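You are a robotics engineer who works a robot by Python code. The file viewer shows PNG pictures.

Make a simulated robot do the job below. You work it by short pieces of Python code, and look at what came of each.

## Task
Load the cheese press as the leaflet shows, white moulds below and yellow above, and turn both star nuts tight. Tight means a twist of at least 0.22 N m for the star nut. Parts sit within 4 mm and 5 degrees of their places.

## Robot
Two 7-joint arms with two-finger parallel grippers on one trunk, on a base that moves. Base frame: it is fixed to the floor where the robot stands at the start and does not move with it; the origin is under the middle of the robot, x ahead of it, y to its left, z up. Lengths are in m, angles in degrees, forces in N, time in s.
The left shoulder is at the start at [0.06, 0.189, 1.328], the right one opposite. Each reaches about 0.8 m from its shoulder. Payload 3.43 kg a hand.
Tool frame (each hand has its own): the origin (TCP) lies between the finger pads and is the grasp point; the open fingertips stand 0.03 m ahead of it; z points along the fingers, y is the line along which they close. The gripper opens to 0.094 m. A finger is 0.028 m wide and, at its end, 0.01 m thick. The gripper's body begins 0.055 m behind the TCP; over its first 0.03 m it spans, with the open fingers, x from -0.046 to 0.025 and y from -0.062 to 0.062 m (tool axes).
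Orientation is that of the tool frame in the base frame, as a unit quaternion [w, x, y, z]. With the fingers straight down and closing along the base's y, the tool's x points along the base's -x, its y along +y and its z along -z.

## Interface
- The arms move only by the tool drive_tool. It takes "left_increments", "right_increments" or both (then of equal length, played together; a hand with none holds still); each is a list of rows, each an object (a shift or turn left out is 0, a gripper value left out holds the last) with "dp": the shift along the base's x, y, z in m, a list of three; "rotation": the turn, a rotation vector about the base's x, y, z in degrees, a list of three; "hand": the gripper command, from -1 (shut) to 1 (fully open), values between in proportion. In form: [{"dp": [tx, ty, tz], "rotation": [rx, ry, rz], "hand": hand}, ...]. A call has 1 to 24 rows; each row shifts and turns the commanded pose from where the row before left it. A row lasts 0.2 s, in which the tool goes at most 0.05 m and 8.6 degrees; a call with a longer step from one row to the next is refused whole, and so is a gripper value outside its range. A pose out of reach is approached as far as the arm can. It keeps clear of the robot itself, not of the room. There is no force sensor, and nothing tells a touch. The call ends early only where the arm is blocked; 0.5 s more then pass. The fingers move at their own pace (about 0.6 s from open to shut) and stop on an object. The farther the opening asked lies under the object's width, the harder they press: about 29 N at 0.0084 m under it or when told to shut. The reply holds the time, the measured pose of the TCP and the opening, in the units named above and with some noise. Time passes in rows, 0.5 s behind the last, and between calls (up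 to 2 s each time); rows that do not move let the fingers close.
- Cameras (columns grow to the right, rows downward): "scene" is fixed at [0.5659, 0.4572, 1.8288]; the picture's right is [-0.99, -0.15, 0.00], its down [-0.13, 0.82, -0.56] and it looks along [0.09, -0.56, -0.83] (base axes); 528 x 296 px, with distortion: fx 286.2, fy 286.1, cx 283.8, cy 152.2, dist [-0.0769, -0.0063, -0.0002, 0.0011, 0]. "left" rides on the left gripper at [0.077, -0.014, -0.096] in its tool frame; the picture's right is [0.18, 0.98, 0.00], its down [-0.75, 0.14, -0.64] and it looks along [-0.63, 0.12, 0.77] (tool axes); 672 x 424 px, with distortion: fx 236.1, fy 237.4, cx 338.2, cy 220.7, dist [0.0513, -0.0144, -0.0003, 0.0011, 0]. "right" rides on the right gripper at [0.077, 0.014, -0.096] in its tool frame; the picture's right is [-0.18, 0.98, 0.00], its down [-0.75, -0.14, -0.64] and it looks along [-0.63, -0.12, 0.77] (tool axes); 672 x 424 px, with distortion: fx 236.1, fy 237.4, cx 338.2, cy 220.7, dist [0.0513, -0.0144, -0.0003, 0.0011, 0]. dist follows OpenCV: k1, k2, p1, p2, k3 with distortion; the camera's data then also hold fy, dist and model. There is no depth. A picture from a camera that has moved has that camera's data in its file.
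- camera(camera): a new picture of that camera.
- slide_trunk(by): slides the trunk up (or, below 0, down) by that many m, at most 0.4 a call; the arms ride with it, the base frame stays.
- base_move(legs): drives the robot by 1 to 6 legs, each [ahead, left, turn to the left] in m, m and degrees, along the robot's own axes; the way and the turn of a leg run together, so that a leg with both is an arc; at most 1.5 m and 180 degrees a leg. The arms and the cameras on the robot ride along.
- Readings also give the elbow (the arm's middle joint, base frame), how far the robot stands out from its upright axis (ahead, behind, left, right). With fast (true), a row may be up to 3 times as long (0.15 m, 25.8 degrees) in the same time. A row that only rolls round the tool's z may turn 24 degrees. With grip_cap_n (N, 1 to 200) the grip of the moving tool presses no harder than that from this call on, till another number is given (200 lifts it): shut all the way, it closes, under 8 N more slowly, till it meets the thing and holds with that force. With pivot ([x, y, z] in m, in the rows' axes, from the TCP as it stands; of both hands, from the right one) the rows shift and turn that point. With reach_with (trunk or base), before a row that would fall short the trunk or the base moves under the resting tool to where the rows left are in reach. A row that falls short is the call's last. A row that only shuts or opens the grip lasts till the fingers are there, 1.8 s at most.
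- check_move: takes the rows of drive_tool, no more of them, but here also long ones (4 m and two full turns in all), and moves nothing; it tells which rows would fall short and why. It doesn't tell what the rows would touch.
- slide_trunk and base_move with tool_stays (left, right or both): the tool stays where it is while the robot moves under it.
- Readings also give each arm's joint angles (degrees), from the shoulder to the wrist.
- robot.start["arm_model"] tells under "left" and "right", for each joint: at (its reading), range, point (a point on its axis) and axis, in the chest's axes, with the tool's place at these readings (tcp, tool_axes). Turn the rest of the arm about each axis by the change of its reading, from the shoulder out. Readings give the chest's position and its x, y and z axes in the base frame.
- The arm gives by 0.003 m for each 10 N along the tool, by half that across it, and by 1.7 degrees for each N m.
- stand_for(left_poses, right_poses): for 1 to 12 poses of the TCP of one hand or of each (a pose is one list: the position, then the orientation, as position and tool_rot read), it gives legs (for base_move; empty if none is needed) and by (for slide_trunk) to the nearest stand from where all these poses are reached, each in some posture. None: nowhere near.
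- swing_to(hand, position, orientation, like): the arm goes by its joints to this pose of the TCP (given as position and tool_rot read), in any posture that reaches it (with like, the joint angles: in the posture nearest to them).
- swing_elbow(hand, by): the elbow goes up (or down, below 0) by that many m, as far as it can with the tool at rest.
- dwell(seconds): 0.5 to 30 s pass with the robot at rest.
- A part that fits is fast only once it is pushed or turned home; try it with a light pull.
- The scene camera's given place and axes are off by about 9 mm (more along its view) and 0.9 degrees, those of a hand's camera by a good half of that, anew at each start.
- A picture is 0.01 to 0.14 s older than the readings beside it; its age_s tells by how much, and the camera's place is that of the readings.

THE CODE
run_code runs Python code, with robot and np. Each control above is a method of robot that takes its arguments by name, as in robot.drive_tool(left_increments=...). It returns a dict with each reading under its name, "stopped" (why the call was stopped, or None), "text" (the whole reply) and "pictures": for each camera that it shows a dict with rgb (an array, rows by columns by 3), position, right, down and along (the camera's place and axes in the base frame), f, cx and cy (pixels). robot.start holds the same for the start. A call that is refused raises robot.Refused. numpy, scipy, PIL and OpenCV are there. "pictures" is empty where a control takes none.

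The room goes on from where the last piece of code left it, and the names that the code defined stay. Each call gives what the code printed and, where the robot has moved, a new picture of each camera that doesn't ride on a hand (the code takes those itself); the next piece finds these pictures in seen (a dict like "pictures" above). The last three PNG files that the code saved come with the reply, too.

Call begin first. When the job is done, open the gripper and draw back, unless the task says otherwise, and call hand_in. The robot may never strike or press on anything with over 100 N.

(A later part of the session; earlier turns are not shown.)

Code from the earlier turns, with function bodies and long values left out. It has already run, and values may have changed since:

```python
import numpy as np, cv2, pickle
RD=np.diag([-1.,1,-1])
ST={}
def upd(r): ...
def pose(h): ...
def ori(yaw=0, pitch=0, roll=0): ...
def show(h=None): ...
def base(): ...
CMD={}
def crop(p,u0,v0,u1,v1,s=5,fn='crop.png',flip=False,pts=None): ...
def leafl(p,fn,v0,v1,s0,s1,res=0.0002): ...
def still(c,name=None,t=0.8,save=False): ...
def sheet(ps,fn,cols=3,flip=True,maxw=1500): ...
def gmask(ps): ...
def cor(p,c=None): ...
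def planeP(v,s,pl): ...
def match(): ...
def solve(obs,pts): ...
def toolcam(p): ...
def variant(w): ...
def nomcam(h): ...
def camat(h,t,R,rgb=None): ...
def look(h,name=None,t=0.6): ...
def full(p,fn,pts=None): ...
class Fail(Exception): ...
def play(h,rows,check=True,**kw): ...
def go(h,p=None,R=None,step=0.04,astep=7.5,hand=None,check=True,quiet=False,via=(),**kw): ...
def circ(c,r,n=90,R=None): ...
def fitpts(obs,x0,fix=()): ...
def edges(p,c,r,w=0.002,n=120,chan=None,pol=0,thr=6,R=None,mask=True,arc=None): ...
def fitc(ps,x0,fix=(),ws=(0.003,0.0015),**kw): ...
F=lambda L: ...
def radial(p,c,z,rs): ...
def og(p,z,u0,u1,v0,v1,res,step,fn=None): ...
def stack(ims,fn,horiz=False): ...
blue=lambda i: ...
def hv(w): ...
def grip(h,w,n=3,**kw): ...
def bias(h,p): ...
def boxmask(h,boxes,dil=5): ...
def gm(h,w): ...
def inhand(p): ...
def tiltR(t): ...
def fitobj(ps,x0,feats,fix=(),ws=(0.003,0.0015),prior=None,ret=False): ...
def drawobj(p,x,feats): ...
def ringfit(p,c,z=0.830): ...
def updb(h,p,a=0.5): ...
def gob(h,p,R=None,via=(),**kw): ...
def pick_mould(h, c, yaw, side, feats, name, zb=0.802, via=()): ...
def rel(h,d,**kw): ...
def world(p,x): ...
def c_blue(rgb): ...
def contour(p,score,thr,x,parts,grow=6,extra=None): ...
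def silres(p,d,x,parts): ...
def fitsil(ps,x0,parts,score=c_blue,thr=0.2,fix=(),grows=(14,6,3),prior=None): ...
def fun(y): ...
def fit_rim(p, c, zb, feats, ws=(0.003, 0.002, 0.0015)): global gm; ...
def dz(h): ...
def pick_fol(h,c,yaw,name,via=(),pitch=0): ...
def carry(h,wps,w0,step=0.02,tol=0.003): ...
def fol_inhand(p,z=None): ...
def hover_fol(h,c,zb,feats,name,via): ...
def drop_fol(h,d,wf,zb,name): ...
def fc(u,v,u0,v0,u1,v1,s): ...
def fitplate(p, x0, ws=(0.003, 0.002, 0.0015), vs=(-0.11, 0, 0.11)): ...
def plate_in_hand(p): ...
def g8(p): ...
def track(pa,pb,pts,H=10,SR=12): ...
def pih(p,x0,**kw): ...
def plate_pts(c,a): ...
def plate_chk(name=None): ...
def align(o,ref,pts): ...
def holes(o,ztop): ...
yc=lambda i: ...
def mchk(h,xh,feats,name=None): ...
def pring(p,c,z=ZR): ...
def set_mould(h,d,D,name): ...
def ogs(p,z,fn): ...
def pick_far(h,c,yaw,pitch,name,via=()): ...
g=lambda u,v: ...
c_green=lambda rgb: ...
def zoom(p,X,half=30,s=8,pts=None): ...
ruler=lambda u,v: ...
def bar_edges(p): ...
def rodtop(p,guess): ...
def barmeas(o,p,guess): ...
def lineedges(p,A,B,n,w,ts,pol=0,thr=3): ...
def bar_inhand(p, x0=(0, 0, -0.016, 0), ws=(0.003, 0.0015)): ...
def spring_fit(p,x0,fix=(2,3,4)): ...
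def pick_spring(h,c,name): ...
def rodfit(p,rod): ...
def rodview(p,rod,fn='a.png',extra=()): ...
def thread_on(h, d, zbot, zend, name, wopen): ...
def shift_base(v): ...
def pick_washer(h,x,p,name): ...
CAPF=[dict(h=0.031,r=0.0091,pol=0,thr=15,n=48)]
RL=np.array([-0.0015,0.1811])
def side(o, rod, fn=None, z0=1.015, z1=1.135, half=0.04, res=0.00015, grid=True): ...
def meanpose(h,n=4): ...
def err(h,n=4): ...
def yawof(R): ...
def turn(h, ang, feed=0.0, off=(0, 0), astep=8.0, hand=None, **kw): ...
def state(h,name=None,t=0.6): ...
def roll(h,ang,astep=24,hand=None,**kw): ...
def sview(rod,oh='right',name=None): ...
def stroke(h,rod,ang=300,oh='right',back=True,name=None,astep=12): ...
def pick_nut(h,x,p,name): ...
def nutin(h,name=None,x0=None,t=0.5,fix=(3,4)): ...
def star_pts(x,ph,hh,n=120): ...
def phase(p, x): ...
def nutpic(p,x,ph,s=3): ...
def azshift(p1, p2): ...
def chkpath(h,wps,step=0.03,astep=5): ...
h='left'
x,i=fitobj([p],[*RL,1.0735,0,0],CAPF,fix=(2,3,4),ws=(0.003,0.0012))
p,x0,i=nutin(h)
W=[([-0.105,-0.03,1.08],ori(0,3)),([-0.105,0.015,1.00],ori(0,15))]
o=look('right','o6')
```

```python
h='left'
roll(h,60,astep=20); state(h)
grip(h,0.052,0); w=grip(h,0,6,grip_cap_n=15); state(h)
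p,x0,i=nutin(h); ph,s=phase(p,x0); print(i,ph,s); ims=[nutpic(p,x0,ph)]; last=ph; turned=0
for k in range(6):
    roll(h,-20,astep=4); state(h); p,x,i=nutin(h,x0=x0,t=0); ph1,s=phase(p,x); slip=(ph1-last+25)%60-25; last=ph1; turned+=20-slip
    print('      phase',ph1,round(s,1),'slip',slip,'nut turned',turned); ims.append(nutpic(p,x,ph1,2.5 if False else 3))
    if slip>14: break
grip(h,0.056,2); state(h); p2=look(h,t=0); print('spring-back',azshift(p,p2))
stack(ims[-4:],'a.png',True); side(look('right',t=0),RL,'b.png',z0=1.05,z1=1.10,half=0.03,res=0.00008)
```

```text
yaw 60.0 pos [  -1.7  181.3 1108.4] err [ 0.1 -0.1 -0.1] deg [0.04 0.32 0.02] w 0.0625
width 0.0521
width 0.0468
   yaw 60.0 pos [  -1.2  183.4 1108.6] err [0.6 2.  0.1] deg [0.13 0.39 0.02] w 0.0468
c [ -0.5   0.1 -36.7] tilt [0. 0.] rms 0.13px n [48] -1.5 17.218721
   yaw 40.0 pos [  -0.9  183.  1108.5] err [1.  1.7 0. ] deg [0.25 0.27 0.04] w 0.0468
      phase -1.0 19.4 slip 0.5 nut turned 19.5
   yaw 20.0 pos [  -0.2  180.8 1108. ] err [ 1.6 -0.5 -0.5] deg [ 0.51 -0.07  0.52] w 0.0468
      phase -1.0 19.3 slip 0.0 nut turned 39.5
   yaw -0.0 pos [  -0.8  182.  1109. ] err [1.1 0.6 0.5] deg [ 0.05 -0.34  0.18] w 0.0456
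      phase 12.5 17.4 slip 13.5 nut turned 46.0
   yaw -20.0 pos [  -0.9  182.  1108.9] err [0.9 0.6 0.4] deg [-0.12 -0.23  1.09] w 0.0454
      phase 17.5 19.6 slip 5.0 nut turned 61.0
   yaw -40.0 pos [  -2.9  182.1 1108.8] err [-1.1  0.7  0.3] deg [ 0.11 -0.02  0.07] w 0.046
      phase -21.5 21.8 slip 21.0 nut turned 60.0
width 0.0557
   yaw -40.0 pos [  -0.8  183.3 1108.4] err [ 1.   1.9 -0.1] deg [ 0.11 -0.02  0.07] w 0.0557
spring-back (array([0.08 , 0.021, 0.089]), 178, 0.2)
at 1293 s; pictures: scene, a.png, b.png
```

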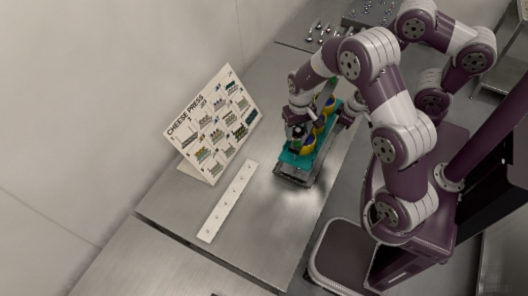

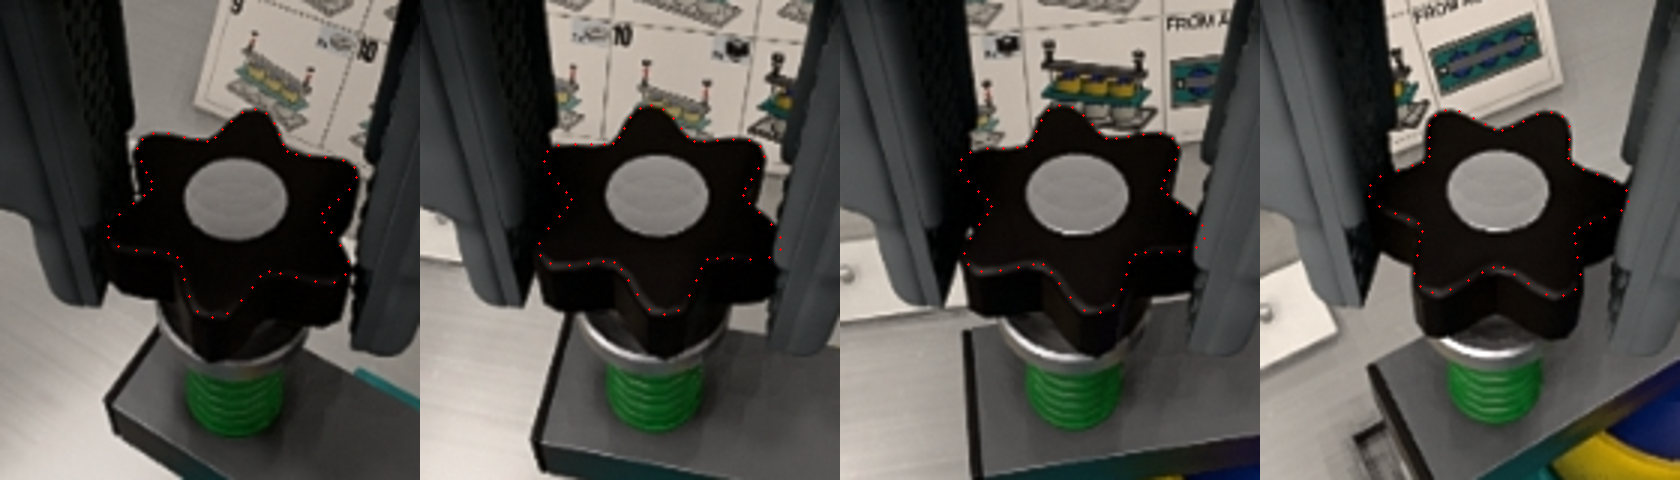

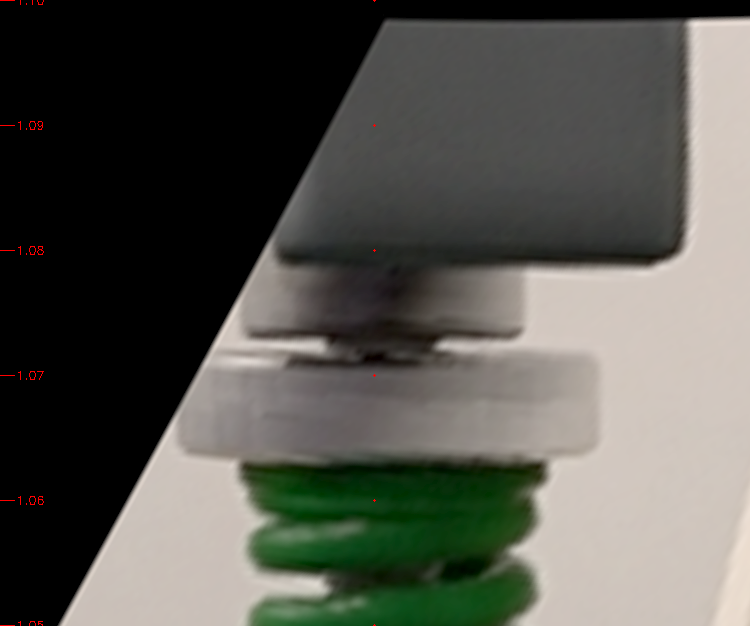

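```python
h='left'
roll(h,28,astep=14); p,x,i=nutin(h); print(i,phase(p,x))
grip(h,0.052,0); w=grip(h,0,4,grip_cap_n=200); state(h)
pa,x0,i=nutin(h,t=0); print(i,phase(pa,x0),ST['left_joint angles'][6]); tot=0
for k in range(6):
    roll(h,-0.7); tot-=0.7; state(h); p,x,i=nutin(h,x0=x0,t=0); s,n,e=azshift(pa,p)
    print('      asked %.1f turned %.2f lag %.2f -> %.2f Nm'%(tot,s[2],s[2]-tot,(s[2]-tot)/1.7),'phase',phase(p,x)[0],'j7',ST['left_joint angles'][6])
    if s[2]-tot>1.25: break
grip(h,0.056,2); state(h); p2,x2,i=nutin(h,t=0); print('spring-back',azshift(p,p2),ST['left_joint angles'][6],'world phase',phase(p2,x2)[0]+yawof(p2['R']))
side(look('right',t=0),RL,'b.png',z0=1.05,z1=1.10,half=0.03,res=0.00008)
```

```text
c [  1.4  -1.8 -37.4] tilt [0. 0.] rms 0.17px n [48] (np.float64(12.0), np.float32(21.523424))
width 0.0517
width 0.0453
   yaw -12.0 pos [  -0.9  181.8 1109. ] err [0.9 0.4 0.5] deg [ 0.01 -0.23 -0.23] w 0.0453
c [  1.5   0.  -37.4] tilt [0. 0.] rms 0.20px n [48] (np.float64(11.0), np.float32(17.112007)) 19.4
   yaw -12.7 pos [  -0.9  181.8 1109. ] err [0.9 0.4 0.5] deg [ 0.01 -0.34  0.1 ] w 0.0453
      asked -0.7 turned -0.11 lag 0.59 -> 0.35 Nm phase 11.5 j7 19.3
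   yaw -13.4 pos [  -0.7  181.7 1109. ] err [1.1 0.4 0.5] deg [-0.11 -0.23  0.33] w 0.0452
      asked -1.4 turned -0.64 lag 0.76 -> 0.44 Nm phase 12.0 j7 18.7
   yaw -14.1 pos [  -0.5  181.7 1109. ] err [1.3 0.3 0.5] deg [-0.22 -0.24  0.67] w 0.0447
      asked -2.1 turned -1.00 lag 1.10 -> 0.65 Nm phase 11.5 j7 18.3
   yaw -14.8 pos [  -0.5  181.7 1109. ] err [1.3 0.3 0.5] deg [-0.1  -0.46  0.93] w 0.0451
      asked -2.8 turned -1.53 lag 1.27 -> 0.75 Nm phase 12.0 j7 17.9
width 0.0564
   yaw -14.8 pos [  -2.1  182.4 1108. ] err [-0.3  1.1 -0.5] deg [ 0.34  0.01 -0.05] w 0.0564
spring-back (array([ 0.796,  0.435, -1.024]), 74, 0.37) 17.5 world phase -0.8854945786094621
at 1302 s; pictures: scene, b.png
```

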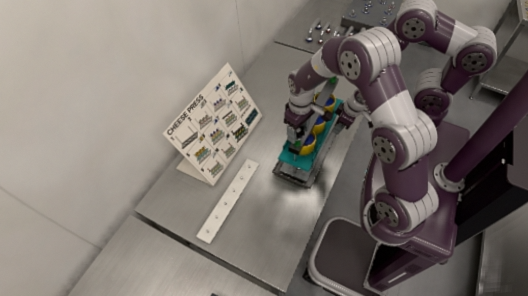

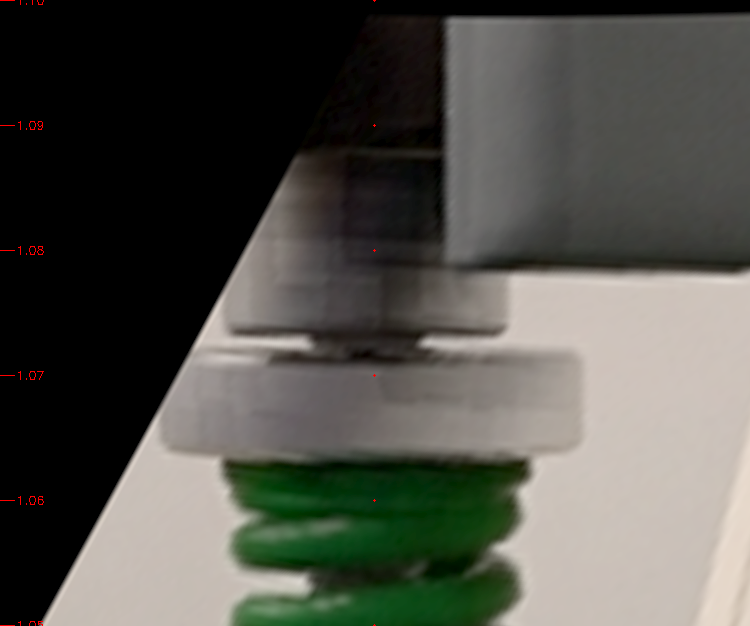

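```python
grip('left',0.070,1); rel('left',[0,0,0.07],step=0.015,quiet=True)
p=look('left','n3z'); x,i=fitobj([p],[*RL,1.0733,0,0],CAPF,fix=(2,3,4),ws=(0.003,0.0012)); print('left nut',i,'phase',phase(p,np.r_[(p['R']@RD).T@(x[:3]-p['tcp']),0,0])[0]+yawof(p['R']))
grip('right',0.094,2)
W=[([-0.125,0.0,1.0],ori(0,15)),([-0.125,0.0,0.93],ori(0,30))]; print(chkpath('right',W))
o=look('right','fin1'); full(o,'a.png')
CMD.pop('left')
W2=[([0.03,0.17,1.2],ori(-45,5)),([0.03,0.14,1.2],ori(-90,10))]; print(chkpath('left',W2))
```

```text
width 0.0703
left nut c [  -2.2  181.6 1073.3] tilt [0. 0.] rms 0.21px n [48] phase -0.3516281980513103
width 0.0941
(4, "right hand would fall short: row 1, 4 (row 1: the arm would meet the robot's body; short by 0.009 m and 0.0 degrees; the last pose is in reach with the trunk moved by 0.1 m; with reach_with the robot looks for a place from which the rows are in reach)")
(17, 'every row is in reach')
at 1307 s; pictures: scene, a.png
```

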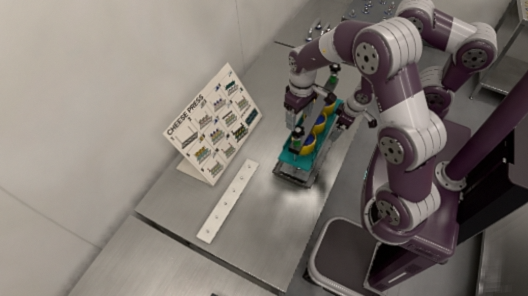

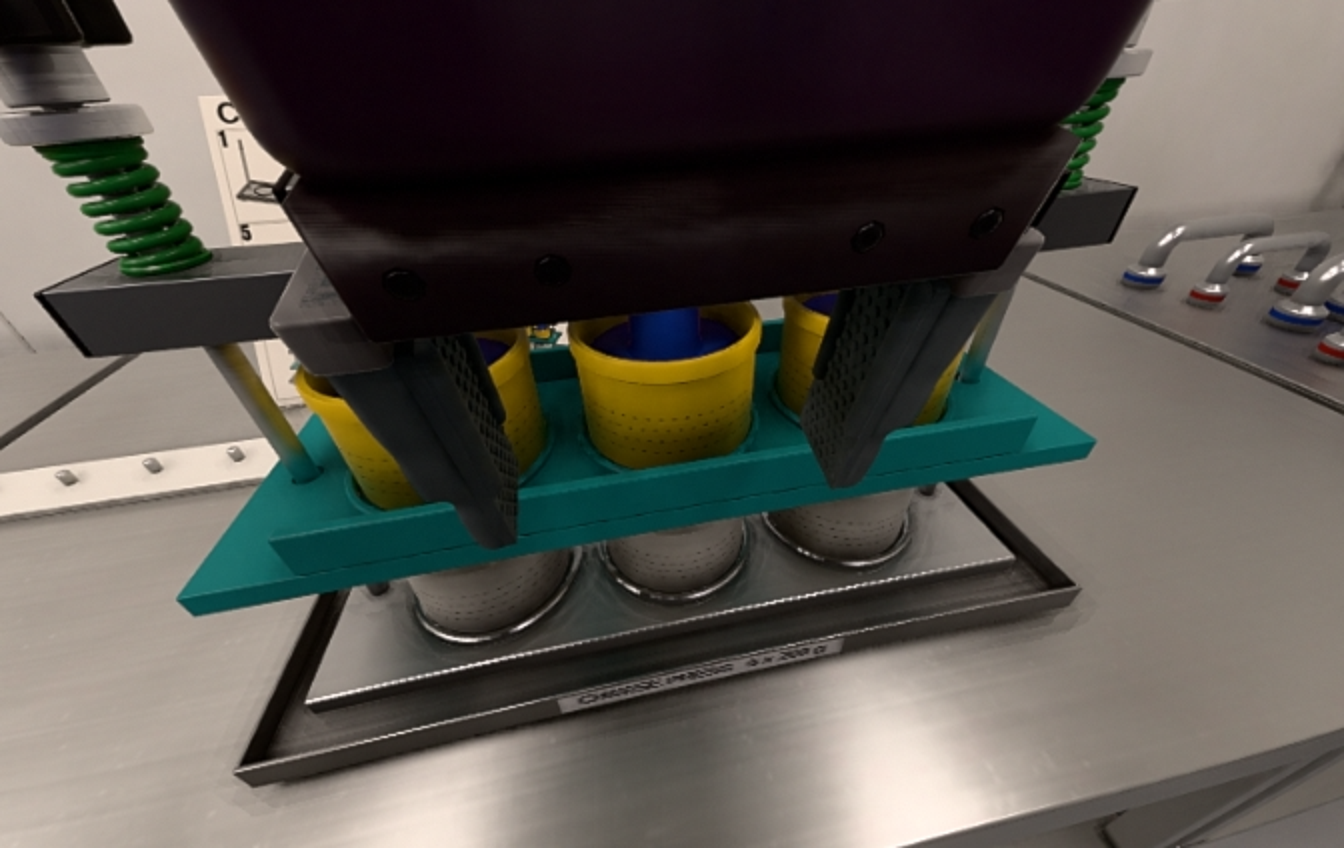

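```python
W=[([-0.10,-0.03,1.08],ori(0,3)),([-0.085,-0.12,1.20],ori(0,0))]; print(chkpath('right',W))
go('right',*W[1],via=[W[0]],step=0.03,astep=5)
go('left',[-0.03,0.20,1.20],ori(0,0),via=[([-0.002,0.182,1.20],ori(-10,0))])
upd(robot.base_move(legs=[[-0.25,0,0]])); upd(robot.dwell(seconds=1.0)); CMD.clear(); show(); print(base())
W=[([-0.22,0.06,1.08],ori(0,20)),([-0.19,0.03,0.97],ori(0,42))]; print(chkpath('left',W)); 
W=[([-0.24,-0.04,1.08],ori(0,20)),([-0.19,-0.01,0.97],ori(0,42))]; print(chkpath('right',W))
```

```text
(10, 'every row is in reach')
right [-0.0853 -0.1202  1.201 ] yaw/pitch/roll [ 0.4  0.  -0.1] w 0.0941 j [ 26   6   8 127   0  39 -27] t 1311.7
   err mm [-0.3 -0.2  1. ] deg 0.4
left [-0.0303  0.2003  1.2002] yaw/pitch/roll [ 0.2  0.5 -0.2] w 0.0703 j [-31  12  17 106   0  45  32] t 1312.7
   err mm [-0.3  0.3  0.2] deg 0.5
left [-0.2786  0.2037  1.2012] yaw/pitch/roll [ 0.2  0.  -0.1] w 0.0703 j [-31  12  16 105   0  46  32] t 1316.1
right [-0.3332 -0.1173  1.2025] yaw/pitch/roll [ 0.2 -0.1 -0.1] w 0.0941 j [ 26   6   8 127   0  39 -27] t 1316.1
[-0.6456  0.209  -0.7   ]
(12, 'every row is in reach')
(11, 'right hand would fall short: row 8, 10, 11 (row 8: joint 2, 3 at its end (1 is at the shoulder); short by 0.006 m and 1.0 degrees; another posture of the arm reaches the last pose; with reach_with the robot looks for a place from which the rows are in reach)')
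at 1316 s; pictures: scene
```

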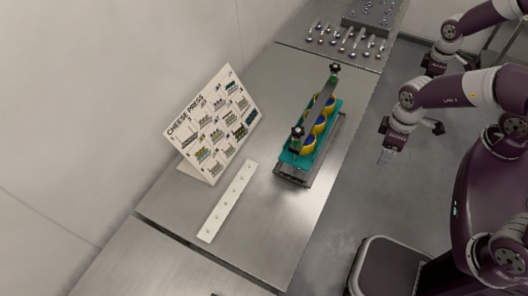

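```python
for W in ([([-0.22,0.12,1.10],ori(-5,30)),([-0.19,0.08,1.02],ori(-12,62))],[([-0.22,0.15,1.10],ori(-10,30)),([-0.19,0.12,1.02],ori(-20,60))]):
    n,t=chkpath('left',W); print(n,t)
    if t.startswith('every'): break
else: raise Fail('no view')
go('left',*W[1],via=[W[0]],step=0.03,astep=5,hand=1.0)
p=look('left','fin2'); full(p,'a.png')
```

```text
14 every row is in reach
left [-0.1895  0.0781  1.0192] yaw/pitch/roll [-12.6  62.2   0.5] w 0.0939 j [ -51   26   86   44 -127   45  157] t 1319.4
   err mm [ 0.5 -1.9 -0.8] deg 0.3
at 1320 s; pictures: scene, a.png
```

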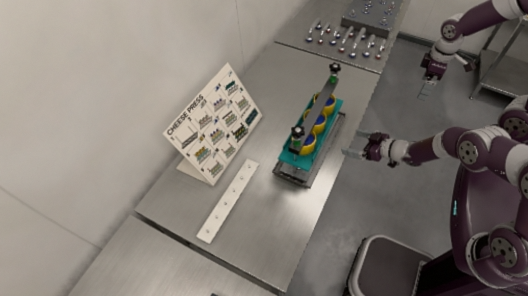

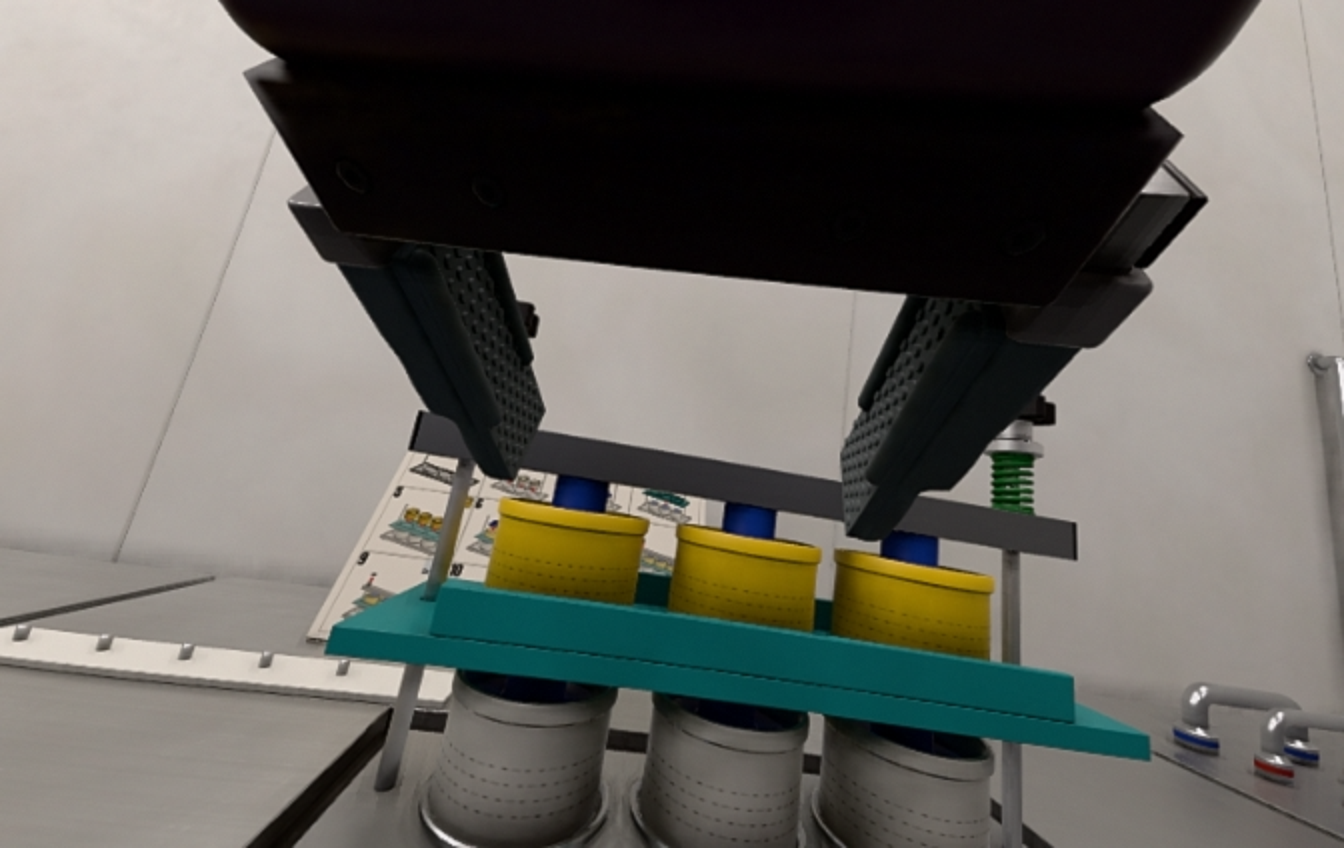

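```python
go('left',[-0.24,0.08,1.10],ori(-10,52),step=0.02,astep=4)
p=look('left','fin3'); full(p,'a.png')
crop(p,140,20,520,280,4,'b.png',flip=True)
go('left',[-0.28,0.20,1.18],ori(0,10),via=[([-0.24,0.12,1.12],ori(-5,30))],step=0.03,astep=5); upd(robot.dwell(seconds=2)); show()
```

```text
left [-0.2403  0.0811  1.0976] yaw/pitch/roll [-10.8  52.2   0.6] w 0.0939 j [ -56    3   80   67 -105   36  141] t 1321.5
   err mm [-0.3  1.1 -2.4] deg 0.5
left [-0.2787  0.2     1.1795] yaw/pitch/roll [-0.5 10.3  0.2] w 0.0939 j [-35  10  18 113 -12  31  45] t 1324.6
   err mm [ 1.3  0.  -0.5] deg 0.6
left [-0.2785  0.1998  1.1794] yaw/pitch/roll [-0.4 10.2  0.4] w 0.0939 j [-35  10  18 113 -12  31  45] t 1326.6
right [-0.3337 -0.1171  1.2021] yaw/pitch/roll [ 0.2 -0.1 -0.1] w 0.0941 j [ 26   6   7 127   0  39 -27] t 1326.6
at 1327 s; pictures: scene, a.png, b.png
```

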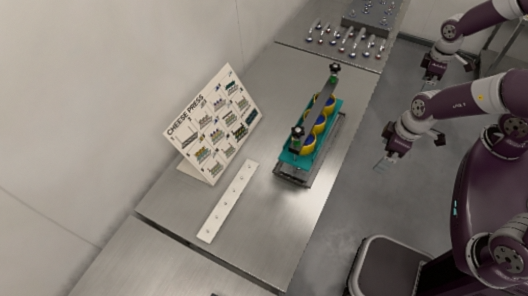

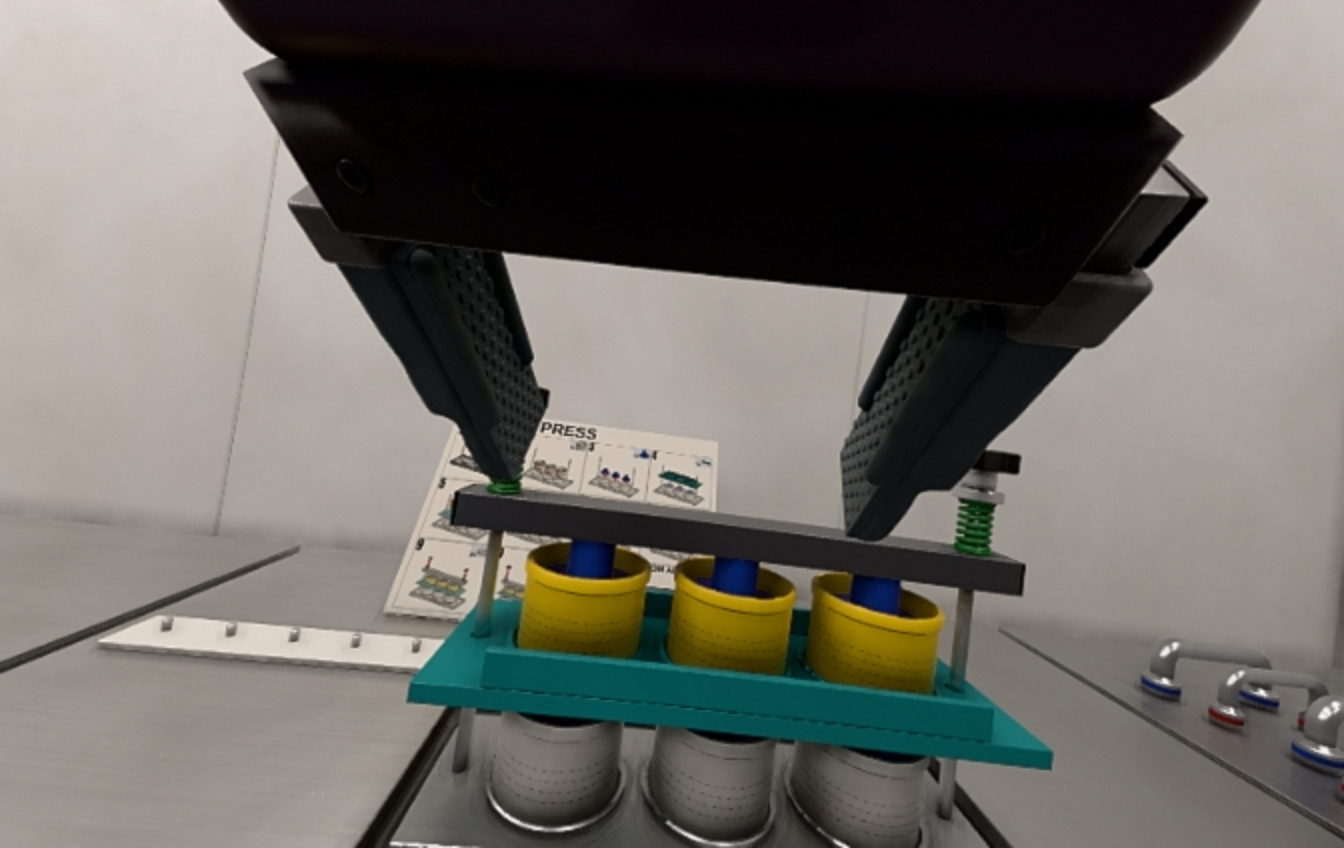

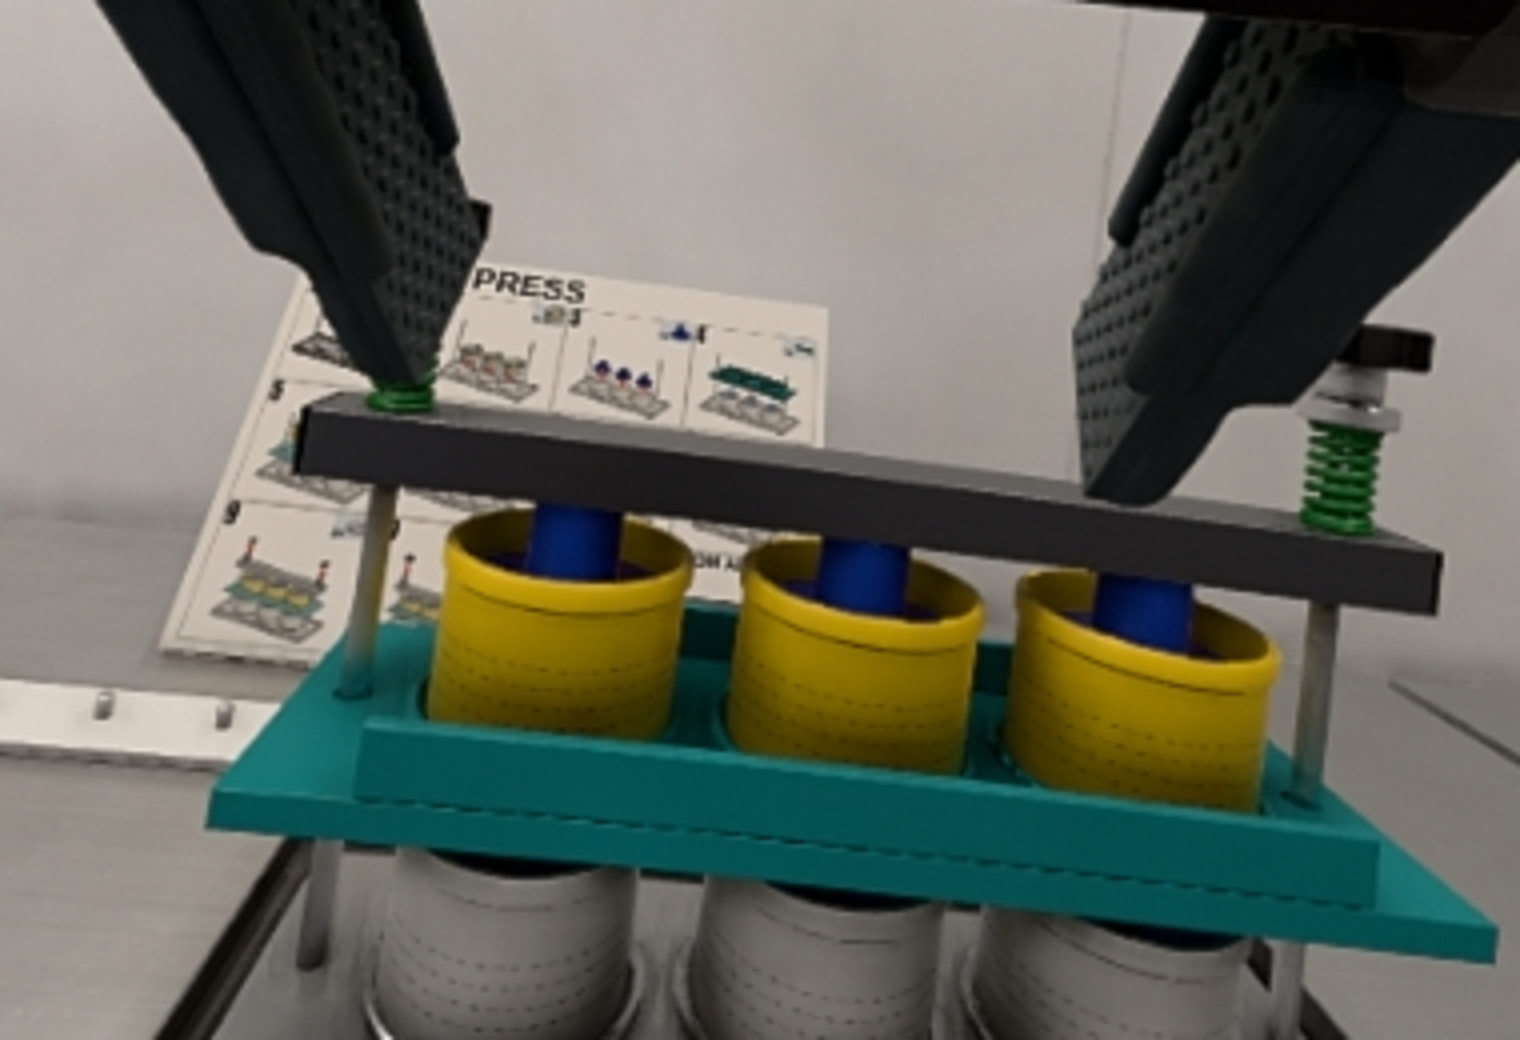

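Request:
hand_in()

```text
Handed in.
```

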